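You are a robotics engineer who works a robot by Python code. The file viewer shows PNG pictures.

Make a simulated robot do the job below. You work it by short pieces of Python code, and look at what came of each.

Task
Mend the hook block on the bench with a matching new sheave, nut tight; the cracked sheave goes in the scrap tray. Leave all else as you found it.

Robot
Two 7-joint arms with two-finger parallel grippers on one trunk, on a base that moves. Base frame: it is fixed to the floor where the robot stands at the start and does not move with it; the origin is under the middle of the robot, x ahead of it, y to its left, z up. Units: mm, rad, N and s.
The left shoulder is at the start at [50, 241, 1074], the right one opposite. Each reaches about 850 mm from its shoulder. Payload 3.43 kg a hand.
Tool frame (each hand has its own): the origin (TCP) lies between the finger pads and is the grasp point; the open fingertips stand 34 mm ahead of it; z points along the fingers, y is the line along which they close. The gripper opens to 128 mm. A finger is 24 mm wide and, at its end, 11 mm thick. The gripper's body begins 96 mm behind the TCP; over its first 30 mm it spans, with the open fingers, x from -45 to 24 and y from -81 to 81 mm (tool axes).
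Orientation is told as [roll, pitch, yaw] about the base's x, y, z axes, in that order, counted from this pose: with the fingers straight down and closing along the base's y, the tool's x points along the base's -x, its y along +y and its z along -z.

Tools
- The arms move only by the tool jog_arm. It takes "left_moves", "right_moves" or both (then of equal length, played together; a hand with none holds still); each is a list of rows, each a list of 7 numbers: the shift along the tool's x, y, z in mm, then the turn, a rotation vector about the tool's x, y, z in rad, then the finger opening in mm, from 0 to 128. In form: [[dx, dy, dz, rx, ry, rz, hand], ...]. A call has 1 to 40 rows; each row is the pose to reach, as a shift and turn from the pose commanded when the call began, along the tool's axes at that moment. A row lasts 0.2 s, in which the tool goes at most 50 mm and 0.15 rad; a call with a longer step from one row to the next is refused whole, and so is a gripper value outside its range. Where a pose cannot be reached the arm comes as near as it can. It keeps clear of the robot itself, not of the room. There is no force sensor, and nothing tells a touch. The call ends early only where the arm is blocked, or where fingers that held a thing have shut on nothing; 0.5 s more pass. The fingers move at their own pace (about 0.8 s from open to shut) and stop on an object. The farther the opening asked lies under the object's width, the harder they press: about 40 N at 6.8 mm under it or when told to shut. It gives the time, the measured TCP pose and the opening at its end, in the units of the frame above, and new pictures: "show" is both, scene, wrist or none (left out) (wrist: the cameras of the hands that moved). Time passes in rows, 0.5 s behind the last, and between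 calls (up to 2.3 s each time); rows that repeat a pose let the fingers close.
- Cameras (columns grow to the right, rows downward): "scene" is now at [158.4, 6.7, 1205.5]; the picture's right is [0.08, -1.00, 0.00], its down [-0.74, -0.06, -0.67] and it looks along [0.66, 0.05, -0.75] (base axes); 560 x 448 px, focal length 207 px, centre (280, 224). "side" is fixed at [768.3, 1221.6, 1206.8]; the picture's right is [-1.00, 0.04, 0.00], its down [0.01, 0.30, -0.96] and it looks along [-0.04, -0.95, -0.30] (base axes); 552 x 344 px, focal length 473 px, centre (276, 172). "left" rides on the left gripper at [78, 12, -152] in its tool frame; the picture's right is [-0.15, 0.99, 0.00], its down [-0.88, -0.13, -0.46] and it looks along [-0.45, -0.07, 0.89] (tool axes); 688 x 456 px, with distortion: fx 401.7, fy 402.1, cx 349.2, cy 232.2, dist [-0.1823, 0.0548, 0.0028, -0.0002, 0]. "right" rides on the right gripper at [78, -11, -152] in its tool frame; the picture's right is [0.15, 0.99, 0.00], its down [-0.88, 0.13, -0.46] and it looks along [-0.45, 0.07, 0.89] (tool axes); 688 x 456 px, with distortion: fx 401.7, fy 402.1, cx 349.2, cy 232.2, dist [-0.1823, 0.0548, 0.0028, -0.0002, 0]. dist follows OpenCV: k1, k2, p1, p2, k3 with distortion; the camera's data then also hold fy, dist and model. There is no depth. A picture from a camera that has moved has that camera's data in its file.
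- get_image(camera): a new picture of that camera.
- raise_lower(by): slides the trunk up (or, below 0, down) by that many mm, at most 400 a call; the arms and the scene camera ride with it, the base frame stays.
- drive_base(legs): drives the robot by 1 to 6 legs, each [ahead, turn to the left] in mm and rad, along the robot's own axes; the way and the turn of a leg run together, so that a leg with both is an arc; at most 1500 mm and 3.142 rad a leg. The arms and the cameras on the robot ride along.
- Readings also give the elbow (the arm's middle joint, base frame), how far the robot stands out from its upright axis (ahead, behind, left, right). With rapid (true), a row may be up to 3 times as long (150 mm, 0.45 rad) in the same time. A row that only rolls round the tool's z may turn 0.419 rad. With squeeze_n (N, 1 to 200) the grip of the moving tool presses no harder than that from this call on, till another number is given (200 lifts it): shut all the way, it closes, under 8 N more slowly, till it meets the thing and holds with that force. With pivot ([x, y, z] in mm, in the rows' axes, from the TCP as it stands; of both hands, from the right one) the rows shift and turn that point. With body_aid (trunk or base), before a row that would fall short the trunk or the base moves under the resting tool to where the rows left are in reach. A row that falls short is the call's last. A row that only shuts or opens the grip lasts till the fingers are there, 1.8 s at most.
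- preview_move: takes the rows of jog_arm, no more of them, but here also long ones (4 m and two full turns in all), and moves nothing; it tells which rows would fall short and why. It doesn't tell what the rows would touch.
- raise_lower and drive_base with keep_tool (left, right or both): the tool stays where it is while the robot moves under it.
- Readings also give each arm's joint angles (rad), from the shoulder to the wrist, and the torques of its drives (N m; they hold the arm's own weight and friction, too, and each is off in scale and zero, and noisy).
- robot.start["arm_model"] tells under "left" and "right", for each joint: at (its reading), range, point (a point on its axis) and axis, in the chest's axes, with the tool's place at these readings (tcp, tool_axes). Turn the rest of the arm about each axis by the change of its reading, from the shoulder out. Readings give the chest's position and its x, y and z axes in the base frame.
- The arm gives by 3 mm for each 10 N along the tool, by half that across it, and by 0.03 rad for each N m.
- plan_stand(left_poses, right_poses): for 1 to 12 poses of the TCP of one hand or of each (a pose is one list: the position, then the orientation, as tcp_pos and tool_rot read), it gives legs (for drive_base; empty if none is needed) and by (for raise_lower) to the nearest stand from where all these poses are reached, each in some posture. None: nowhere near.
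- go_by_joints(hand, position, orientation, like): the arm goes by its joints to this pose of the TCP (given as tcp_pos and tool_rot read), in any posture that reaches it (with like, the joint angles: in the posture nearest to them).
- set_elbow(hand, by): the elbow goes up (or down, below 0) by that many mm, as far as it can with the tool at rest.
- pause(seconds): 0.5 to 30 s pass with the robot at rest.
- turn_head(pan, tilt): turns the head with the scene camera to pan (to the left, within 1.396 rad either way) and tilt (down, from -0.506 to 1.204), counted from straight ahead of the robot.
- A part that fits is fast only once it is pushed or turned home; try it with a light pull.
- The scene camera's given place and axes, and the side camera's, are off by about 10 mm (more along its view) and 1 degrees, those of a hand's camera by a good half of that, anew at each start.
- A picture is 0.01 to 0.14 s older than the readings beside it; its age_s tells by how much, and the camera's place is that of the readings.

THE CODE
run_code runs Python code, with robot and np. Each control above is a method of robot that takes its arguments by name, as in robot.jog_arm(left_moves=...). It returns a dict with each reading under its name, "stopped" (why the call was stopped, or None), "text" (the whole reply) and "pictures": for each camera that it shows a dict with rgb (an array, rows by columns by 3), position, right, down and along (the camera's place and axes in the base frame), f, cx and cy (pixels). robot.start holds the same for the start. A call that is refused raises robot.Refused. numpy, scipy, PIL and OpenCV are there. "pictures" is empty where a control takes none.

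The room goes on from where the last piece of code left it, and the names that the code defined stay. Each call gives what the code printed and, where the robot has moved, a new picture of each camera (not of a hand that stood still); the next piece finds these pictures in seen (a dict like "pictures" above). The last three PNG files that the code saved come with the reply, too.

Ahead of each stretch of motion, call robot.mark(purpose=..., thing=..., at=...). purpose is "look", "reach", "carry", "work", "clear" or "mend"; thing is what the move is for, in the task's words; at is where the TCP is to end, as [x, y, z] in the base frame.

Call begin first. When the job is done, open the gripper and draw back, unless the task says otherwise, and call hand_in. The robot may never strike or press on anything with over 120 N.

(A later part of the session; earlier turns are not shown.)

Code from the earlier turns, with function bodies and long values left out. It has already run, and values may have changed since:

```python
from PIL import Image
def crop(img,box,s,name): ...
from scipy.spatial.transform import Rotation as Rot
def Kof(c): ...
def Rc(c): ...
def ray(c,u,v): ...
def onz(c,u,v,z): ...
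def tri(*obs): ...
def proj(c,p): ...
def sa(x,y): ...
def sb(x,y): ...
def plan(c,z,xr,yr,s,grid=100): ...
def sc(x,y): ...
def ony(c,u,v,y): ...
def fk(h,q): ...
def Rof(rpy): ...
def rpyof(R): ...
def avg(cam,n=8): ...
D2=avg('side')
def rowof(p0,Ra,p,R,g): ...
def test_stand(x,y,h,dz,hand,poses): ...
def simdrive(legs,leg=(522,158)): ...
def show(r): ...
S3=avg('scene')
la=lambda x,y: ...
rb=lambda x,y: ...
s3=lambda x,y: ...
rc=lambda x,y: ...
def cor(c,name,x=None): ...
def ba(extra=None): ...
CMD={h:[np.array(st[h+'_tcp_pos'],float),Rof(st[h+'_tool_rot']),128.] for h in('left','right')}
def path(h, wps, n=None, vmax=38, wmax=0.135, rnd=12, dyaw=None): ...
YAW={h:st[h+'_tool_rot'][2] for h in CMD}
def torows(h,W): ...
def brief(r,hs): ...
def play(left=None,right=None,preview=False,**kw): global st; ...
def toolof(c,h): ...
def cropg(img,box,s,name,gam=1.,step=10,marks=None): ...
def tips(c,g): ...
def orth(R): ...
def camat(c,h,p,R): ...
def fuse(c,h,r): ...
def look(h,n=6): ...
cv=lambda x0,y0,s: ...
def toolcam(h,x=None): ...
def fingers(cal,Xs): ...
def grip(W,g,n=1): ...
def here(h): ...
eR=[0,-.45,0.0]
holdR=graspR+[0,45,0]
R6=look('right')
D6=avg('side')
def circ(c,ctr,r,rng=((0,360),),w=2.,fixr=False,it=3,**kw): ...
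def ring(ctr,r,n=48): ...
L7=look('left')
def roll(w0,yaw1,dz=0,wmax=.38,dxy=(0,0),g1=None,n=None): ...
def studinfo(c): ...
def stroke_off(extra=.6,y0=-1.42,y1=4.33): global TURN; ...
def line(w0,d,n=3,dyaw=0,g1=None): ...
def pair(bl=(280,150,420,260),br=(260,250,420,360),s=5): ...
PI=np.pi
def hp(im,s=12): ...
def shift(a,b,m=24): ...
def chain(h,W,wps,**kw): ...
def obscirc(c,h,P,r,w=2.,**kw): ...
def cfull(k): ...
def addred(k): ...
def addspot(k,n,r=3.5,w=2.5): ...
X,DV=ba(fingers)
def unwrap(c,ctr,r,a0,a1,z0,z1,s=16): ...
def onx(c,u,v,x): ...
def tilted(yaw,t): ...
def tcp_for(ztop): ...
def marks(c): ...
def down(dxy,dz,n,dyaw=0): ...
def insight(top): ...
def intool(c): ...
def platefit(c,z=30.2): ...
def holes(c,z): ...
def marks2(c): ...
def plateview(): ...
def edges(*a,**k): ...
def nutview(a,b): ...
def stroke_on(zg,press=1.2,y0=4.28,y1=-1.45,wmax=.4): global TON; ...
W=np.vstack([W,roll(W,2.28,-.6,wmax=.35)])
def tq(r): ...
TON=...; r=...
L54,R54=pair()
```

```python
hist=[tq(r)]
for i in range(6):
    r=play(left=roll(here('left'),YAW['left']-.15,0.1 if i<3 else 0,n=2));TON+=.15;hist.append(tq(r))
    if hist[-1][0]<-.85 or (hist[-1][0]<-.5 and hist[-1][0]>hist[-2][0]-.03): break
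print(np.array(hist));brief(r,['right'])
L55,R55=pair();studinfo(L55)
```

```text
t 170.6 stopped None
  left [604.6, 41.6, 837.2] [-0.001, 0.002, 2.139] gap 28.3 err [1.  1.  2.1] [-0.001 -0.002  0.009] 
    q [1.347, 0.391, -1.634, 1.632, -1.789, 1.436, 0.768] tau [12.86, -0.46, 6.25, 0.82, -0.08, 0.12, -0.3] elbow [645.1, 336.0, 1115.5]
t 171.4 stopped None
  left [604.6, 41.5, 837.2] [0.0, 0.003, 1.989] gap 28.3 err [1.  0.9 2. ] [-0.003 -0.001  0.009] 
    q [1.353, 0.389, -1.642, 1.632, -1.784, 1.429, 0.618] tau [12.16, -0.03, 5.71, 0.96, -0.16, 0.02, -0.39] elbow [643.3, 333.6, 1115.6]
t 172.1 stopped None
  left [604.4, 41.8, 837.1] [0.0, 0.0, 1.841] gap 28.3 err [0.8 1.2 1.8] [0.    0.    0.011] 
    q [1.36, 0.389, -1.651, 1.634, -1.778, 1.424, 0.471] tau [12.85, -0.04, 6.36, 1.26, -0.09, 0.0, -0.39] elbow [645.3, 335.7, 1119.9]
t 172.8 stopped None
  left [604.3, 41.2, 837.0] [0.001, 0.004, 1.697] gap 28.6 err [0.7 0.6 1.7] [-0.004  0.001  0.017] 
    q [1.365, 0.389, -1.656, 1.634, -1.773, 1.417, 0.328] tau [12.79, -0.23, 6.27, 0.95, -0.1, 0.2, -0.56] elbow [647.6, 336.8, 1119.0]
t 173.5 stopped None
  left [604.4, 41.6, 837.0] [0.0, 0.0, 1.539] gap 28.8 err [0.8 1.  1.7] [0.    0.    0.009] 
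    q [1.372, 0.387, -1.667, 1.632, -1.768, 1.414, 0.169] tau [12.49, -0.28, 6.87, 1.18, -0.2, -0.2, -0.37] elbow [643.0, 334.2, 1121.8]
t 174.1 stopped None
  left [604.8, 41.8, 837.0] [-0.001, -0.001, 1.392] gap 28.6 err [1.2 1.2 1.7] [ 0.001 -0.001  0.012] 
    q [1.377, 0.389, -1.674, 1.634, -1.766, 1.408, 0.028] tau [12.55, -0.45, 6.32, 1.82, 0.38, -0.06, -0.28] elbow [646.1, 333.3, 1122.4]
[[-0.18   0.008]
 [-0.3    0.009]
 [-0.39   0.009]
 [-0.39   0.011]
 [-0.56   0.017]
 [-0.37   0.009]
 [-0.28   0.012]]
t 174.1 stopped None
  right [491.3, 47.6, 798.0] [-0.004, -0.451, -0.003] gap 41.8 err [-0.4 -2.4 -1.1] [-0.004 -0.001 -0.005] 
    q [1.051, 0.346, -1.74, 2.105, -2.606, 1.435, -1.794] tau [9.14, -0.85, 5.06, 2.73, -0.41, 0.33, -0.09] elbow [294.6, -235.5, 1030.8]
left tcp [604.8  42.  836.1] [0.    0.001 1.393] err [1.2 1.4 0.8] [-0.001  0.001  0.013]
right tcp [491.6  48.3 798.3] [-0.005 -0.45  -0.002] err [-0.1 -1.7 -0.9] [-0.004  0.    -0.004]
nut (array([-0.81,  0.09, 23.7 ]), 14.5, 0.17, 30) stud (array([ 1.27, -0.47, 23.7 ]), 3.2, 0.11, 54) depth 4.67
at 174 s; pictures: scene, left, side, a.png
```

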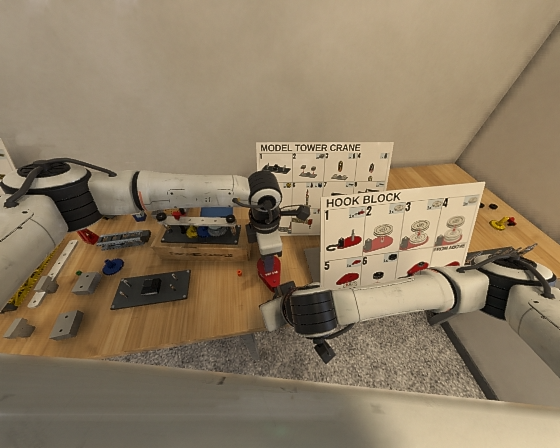

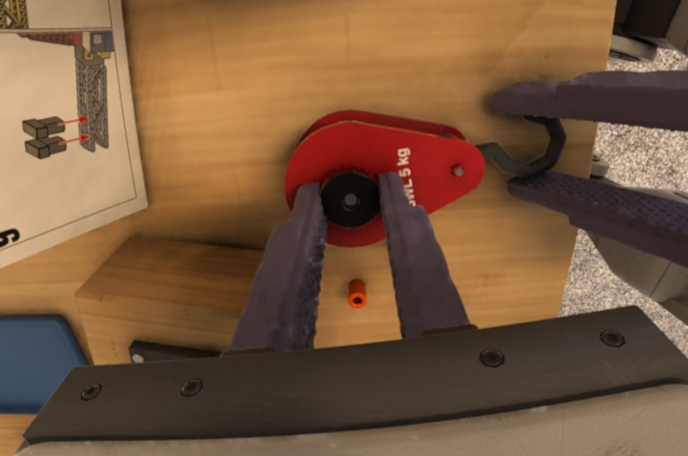

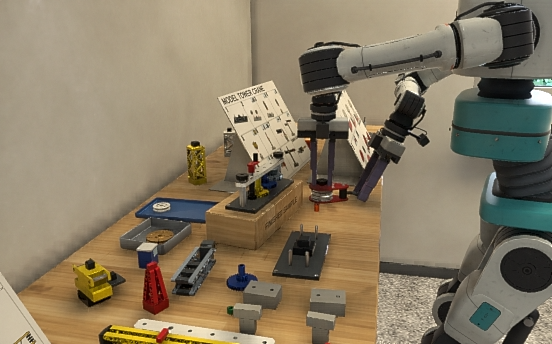

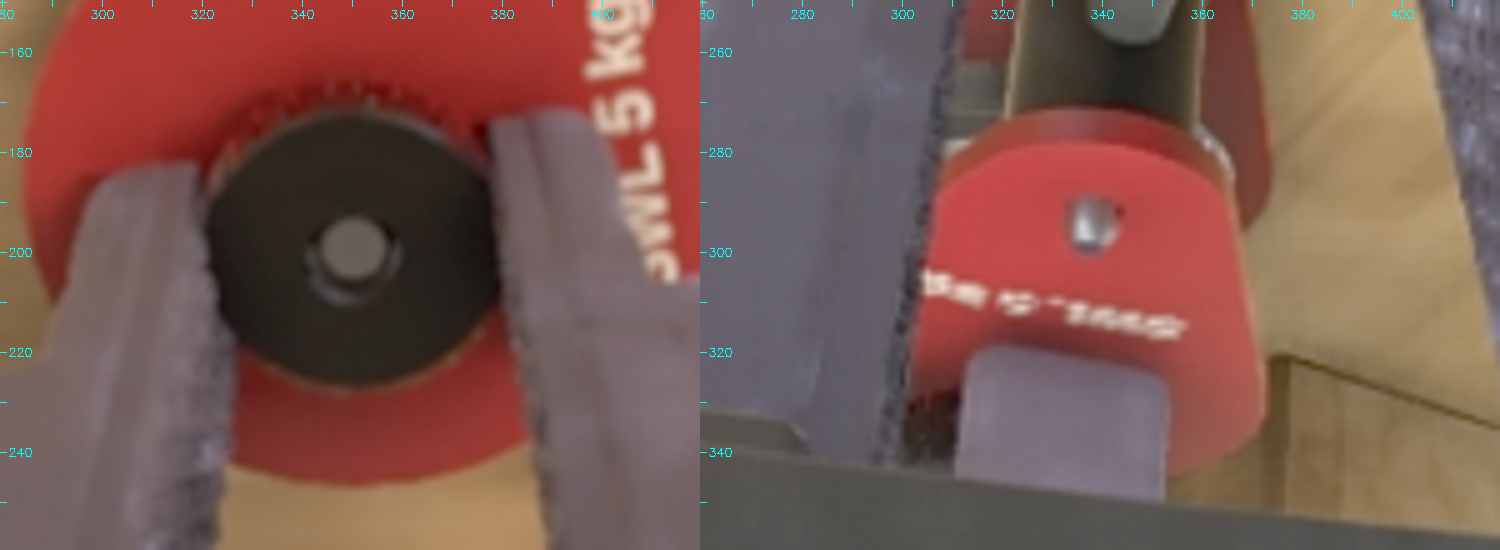

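```python
p=CMD['left'][0];PL=np.array([590,150,985.])
robot.mark(purpose='clear',thing='nut',at=[float(v) for v in PL])
W=grip(here('left'),42)[1:]
W=chain('left',W,[(p+[0,4,45],[0,0,YAW['left']],60),(PL,[0,0,YAW['left']],100)],vmax=36,rnd=10)
play(left=W,preview=True)
r=play(left=W);brief(r,['right'])
L56=look('left');R56=look('right');D56=avg('side',12)
for c,x0 in((L7,0),(L54,0),(L55,3)):
    t=intool(c);n=circ(t,[x0,0,24.5],14.8,((120,240),),w=1.5,fixr=True);s=circ(t,[x0+.5,0,24.5],3.1,w=1.2,chan=[1,1,1],sign=-1);print(n,s,round((s[0][0]-n[0][0])/.44,2))
Image.fromarray(np.hstack([cropg(c['rgb'],(290,255,390,360),7,None,.5) for c in(R6,R56)])).save('c.png')
Image.fromarray(np.hstack([cropg(c['rgb'],(300,172,360,212),12,None,.7) for c in(D6,D56)])).save('b.png')
```

```text
every row is in reach
t 176.6 stopped None
  left [590.3, 152.4, 984.6] [0.0, -0.002, 1.384] gap 100.6 err [ 0.3  2.4 -0.4] [ 0.002 -0.     0.004] 
    q [1.627, 0.756, -1.506, 2.08, -1.485, 1.644, 0.077] tau [10.76, -0.51, 6.26, -1.07, 0.05, 0.01, 0.05] elbow [650.4, 446.4, 1201.3]
t 176.6 stopped None
  right [490.8, 48.3, 799.0] [-0.003, -0.448, 0.001] gap 41.8 err [-0.9 -1.7 -0.1] [-0.003  0.002 -0.   ] 
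    q [1.051, 0.349, -1.742, 2.103, -2.606, 1.429, -1.798] tau [8.76, -1.92, 5.58, 2.97, -0.59, -0.29, 0.04] elbow [295.0, -236.3, 1032.1]
left tcp [591.2 152.4 984.3] [ 0.    -0.001  1.383] err [ 1.2  2.4 -0.7] [0.001 0.    0.004]
right tcp [491.6  48.6 798.3] [-0.003 -0.448  0.001] err [-0.1 -1.4 -0.8] [-0.003  0.002 -0.001]
(array([-0.35, -0.48, 24.5 ]), 14.8, 0.03, 40) (array([ 0.26, -0.34, 24.5 ]), np.float64(3.08), 0.04, 120) 1.39
(array([-0.23,  0.06, 24.5 ]), 14.8, 0.04, 40) (array([ 0.28,  0.11, 24.5 ]), np.float64(3.07), 0.03, 120) 1.16
(array([ 3.65, -0.08, 24.5 ]), 14.8, 0.07, 40) (array([ 3.98,  0.05, 24.5 ]), np.float64(3.03), 0.05, 120) 0.75
at 177 s; pictures: scene, left, side, c.png, b.png
```

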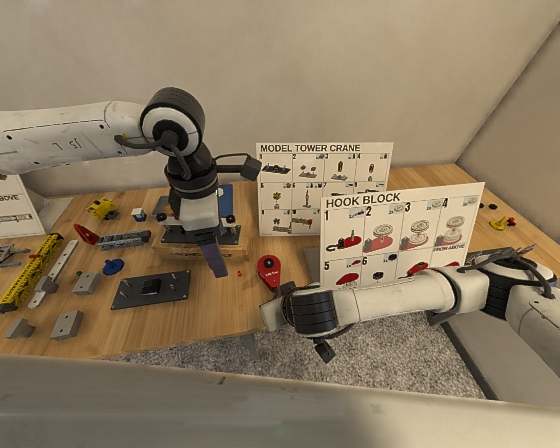

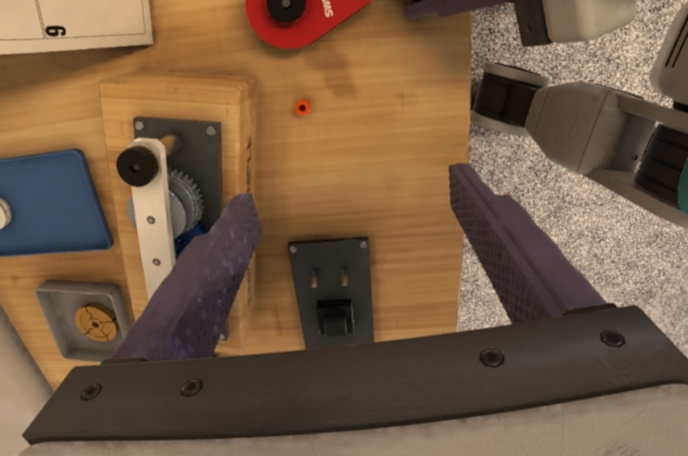

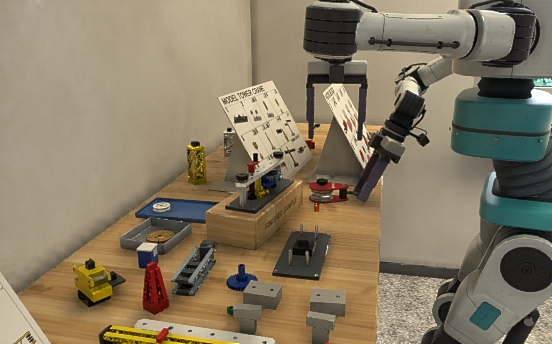

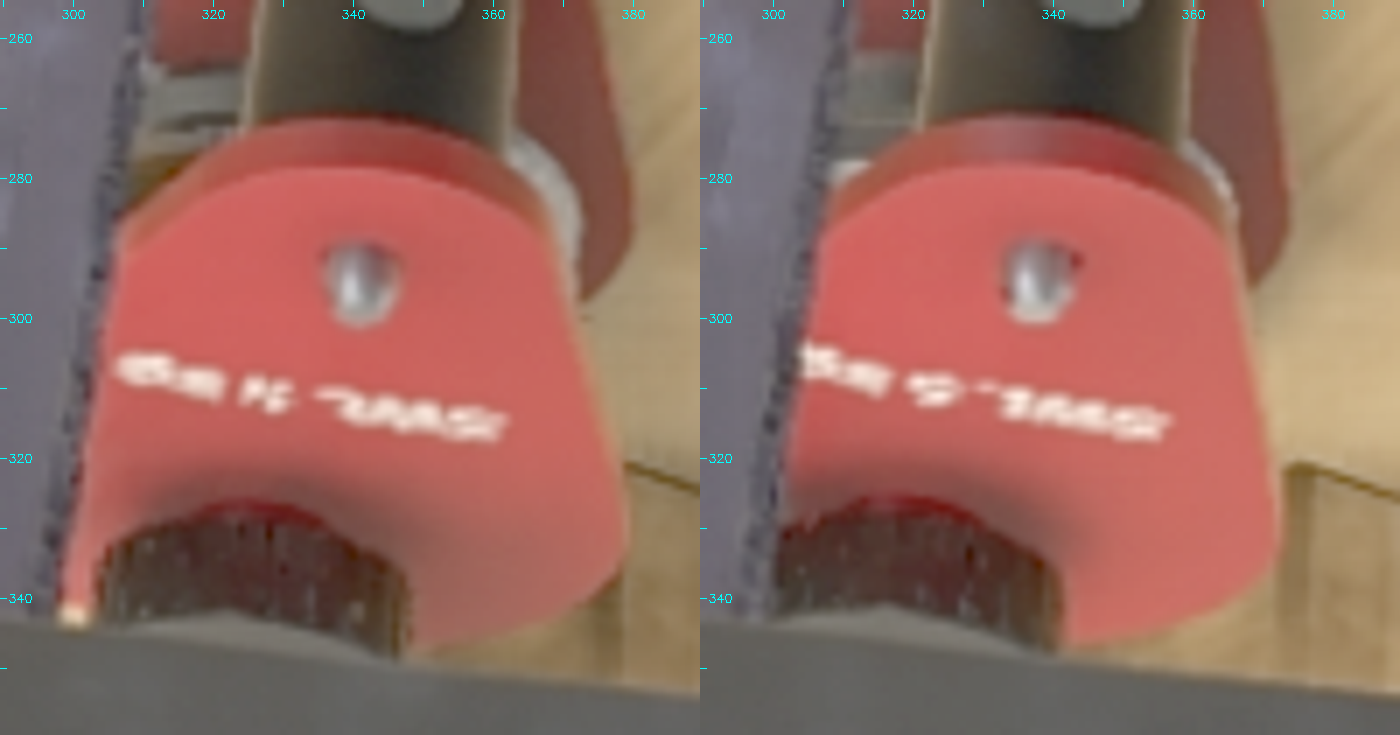

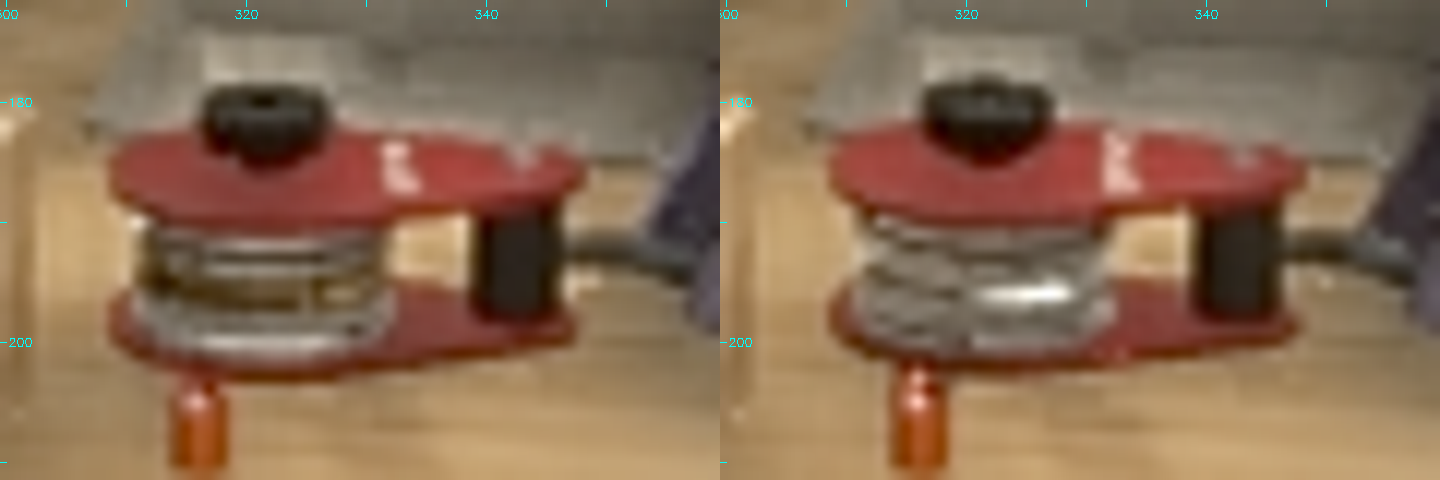

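```python
back=holdR+[0,-43,0]
robot.mark(purpose='carry',thing='hook block',at=[float(v) for v in back])
r=play(right=path('right',[(back,eR,28)],n=6))
PR=np.array([428,-12,945.])
robot.mark(purpose='clear',thing='hook block',at=[float(v) for v in PR])
W=grip(here('right'),55)[1:]
W=chain('right',W,[(back+[-18,0,50],eR,55),(PR,[0,-.2,-.05],90)],vmax=34,rnd=10)
play(right=W,preview=True)
r=play(right=W)
R57=look('right');D57=avg('side',12);S57=avg('scene');cR=cor(R57,'right')
cropg(R57['rgb'],(220,100,500,340),4,'a.png',.7,marks=[(proj(cR,[X['nut'],X['pin'],X['htip'],X['red']]),(0,255,0))])
Image.fromarray(np.vstack([cropg(c['rgb'],(40,130,400,344),3,None,.9,step=0) for c in(D2,D57)])).save('b.png')
Image.fromarray(np.vstack([cropg(c['rgb'],(0,130,560,350),2.5,None,.9,step=0) for c in(S3,S57)])).save('c.png')
```

```text
t 178.1 stopped None
  right [493.0, 6.9, 799.2] [-0.003, -0.449, 0.009] gap 41.8 err [ 1.3 -0.1  0.1] [-0.003  0.001  0.008] 
    q [1.084, 0.48, -1.742, 2.131, -2.581, 1.339, -1.868] tau [9.66, 0.56, 5.32, 2.74, -0.37, 0.39, 0.21] elbow [267.8, -263.0, 1049.7]
every row is in reach
t 180.5 stopped None
  right [428.8, -12.3, 944.3] [-0.003, -0.203, -0.048] gap 89.6 err [ 0.8 -0.3 -0.7] [-0.003 -0.003  0.001] 
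    q [1.351, 0.532, -1.4, 2.353, -1.864, 1.696, -1.834] tau [9.38, -0.71, 5.23, 0.04, -0.19, 0.02, 0.08] elbow [278.4, -288.9, 1124.7]
right tcp [429.1 -11.7 944.3] [-0.002 -0.202 -0.047] err [ 1.1  0.3 -0.7] [-0.002 -0.002  0.003]
at 180 s; pictures: scene, right, side, a.png, b.png, c.png
```

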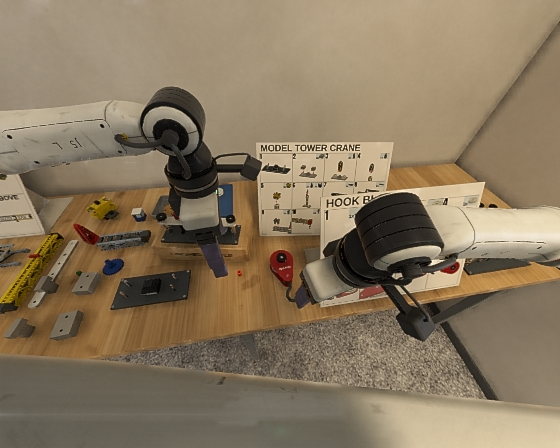

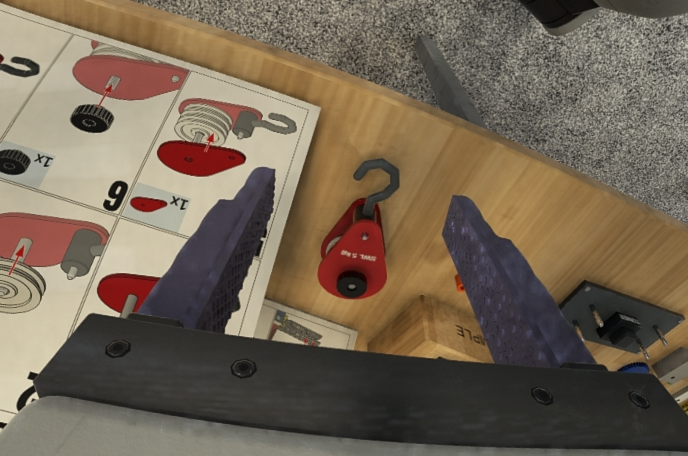

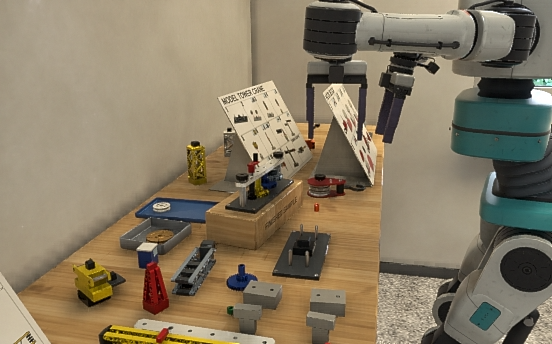

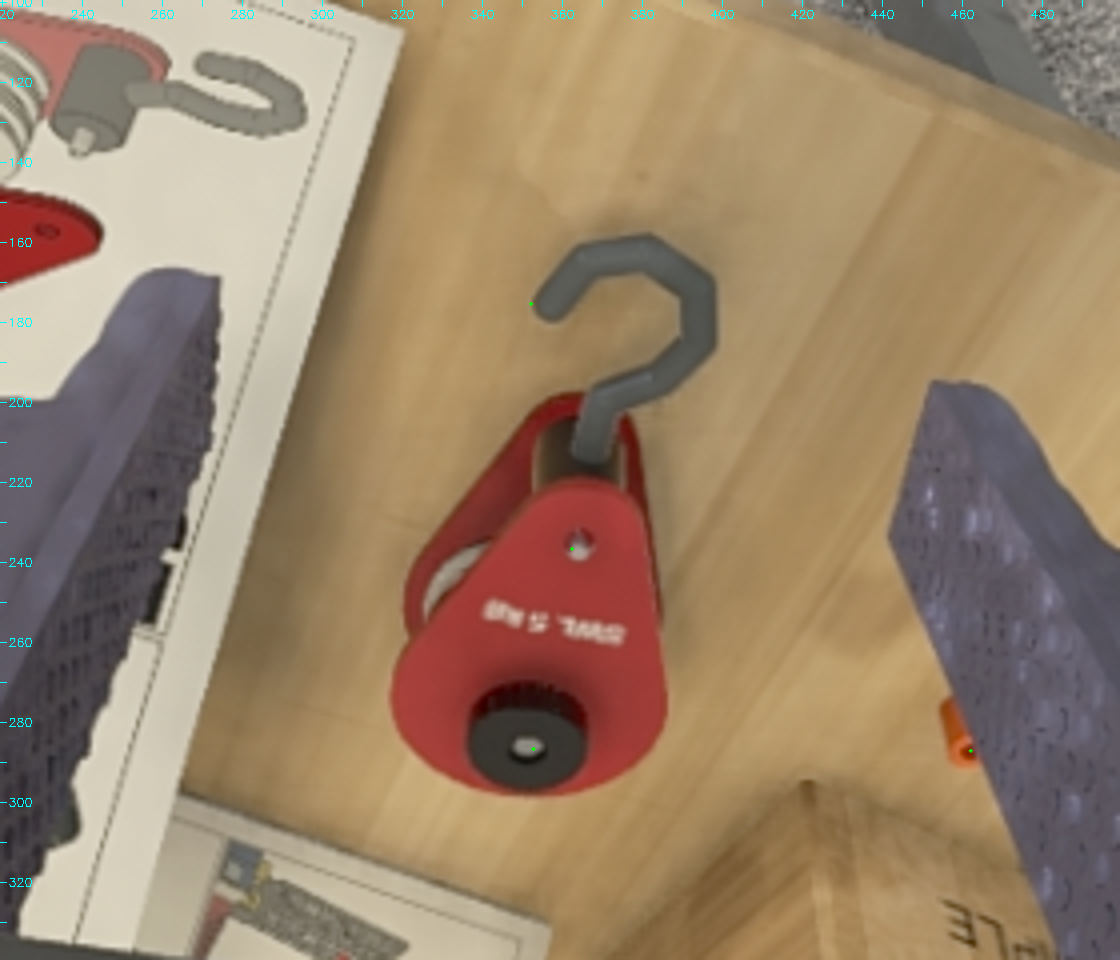

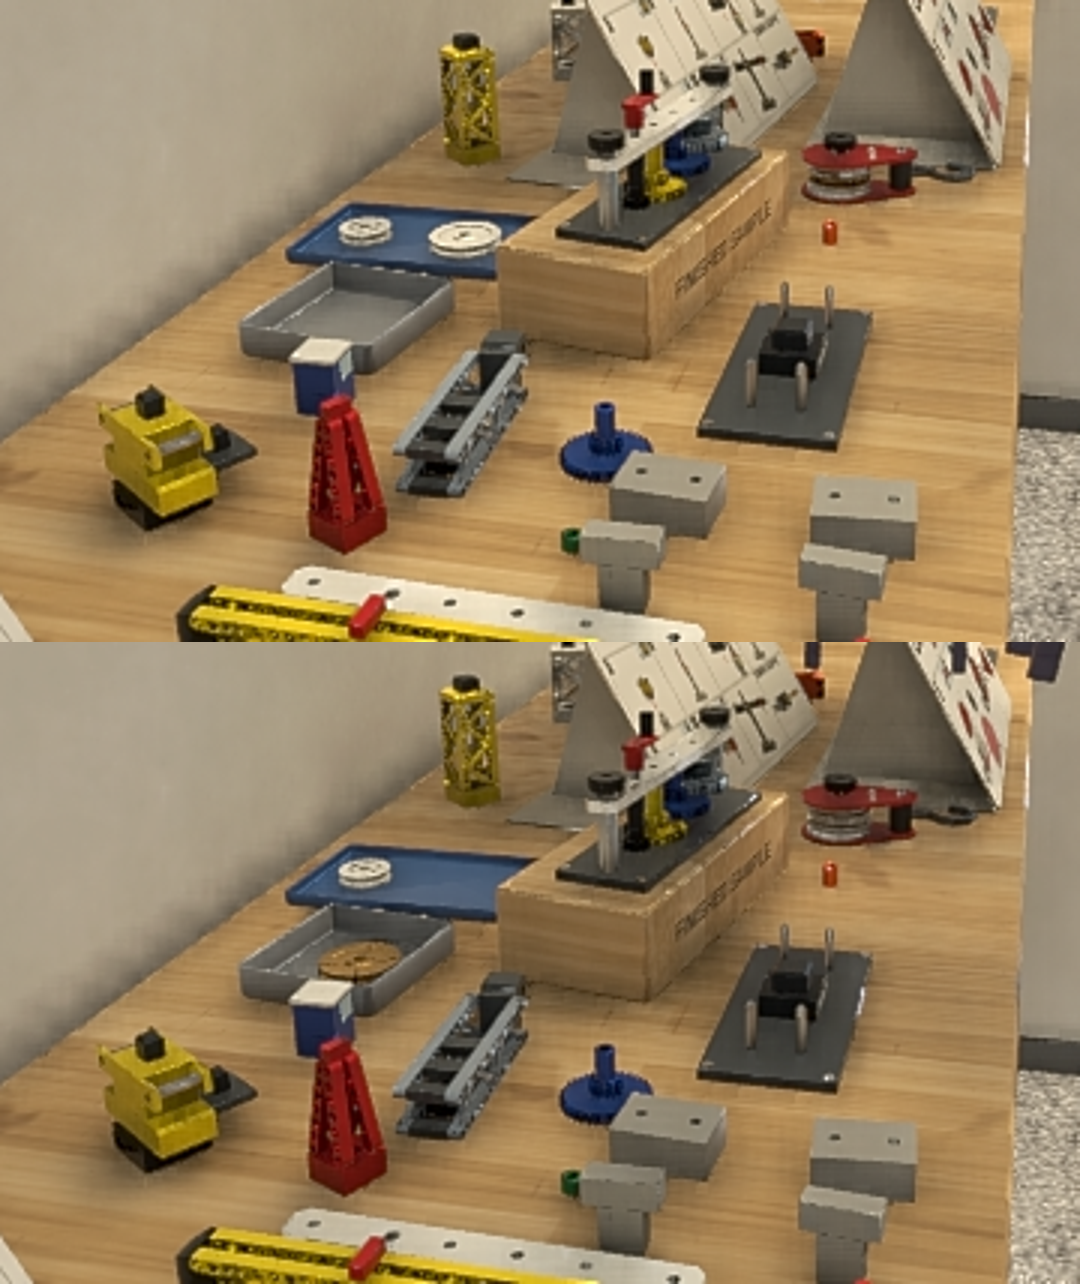

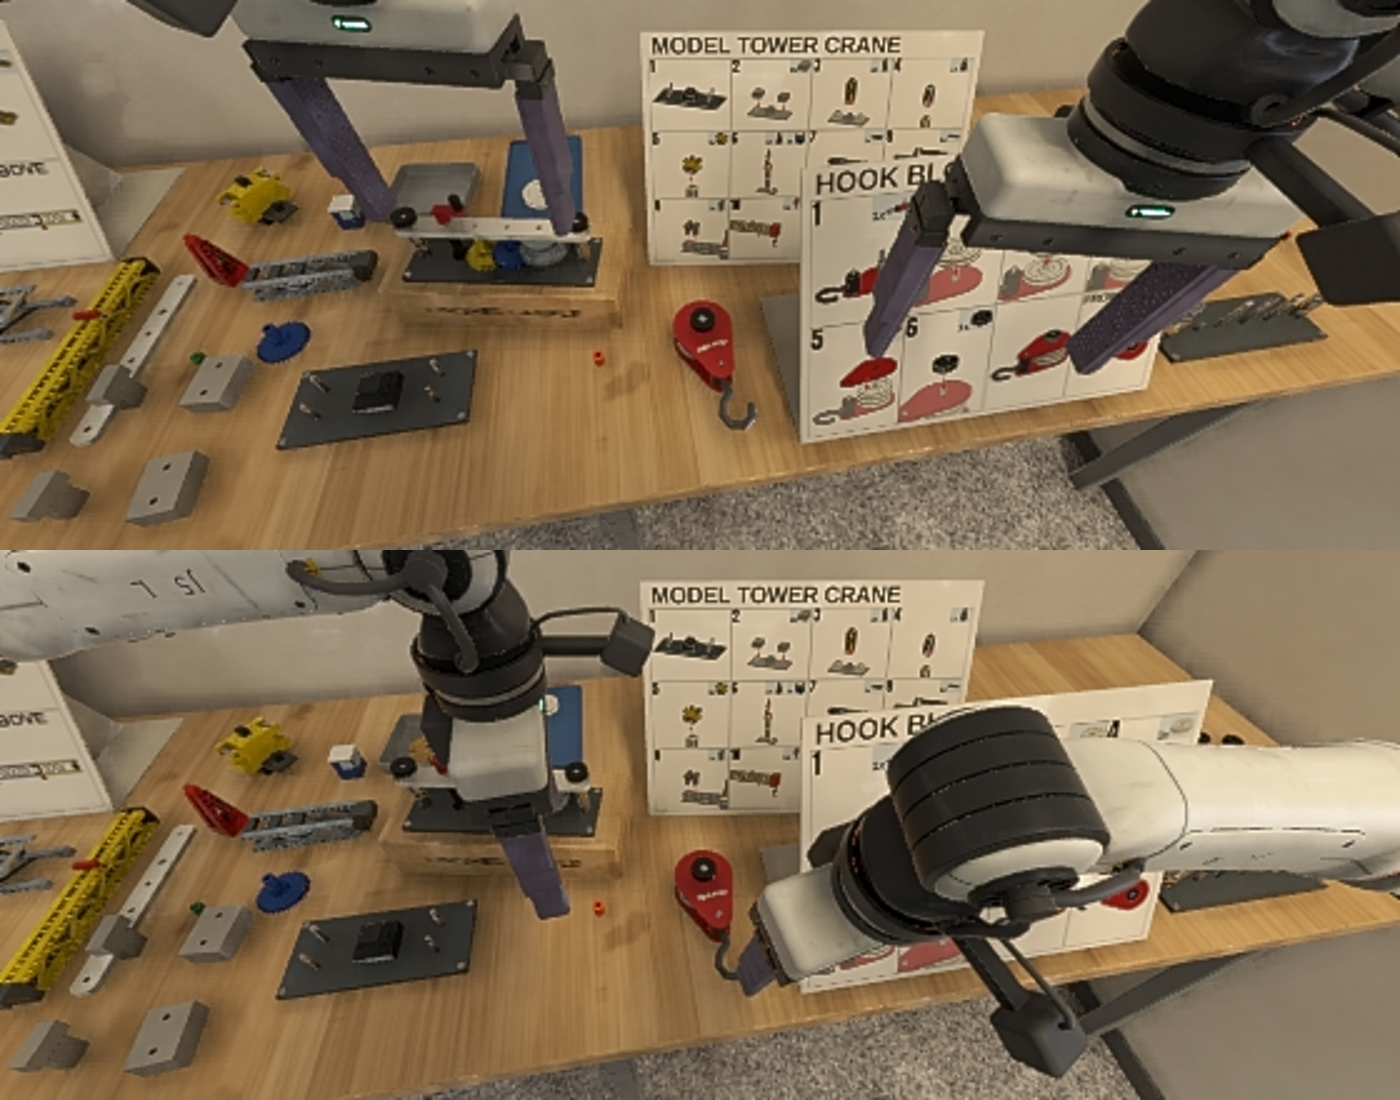

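Request:
hand_in()

```text
Handed in.
```

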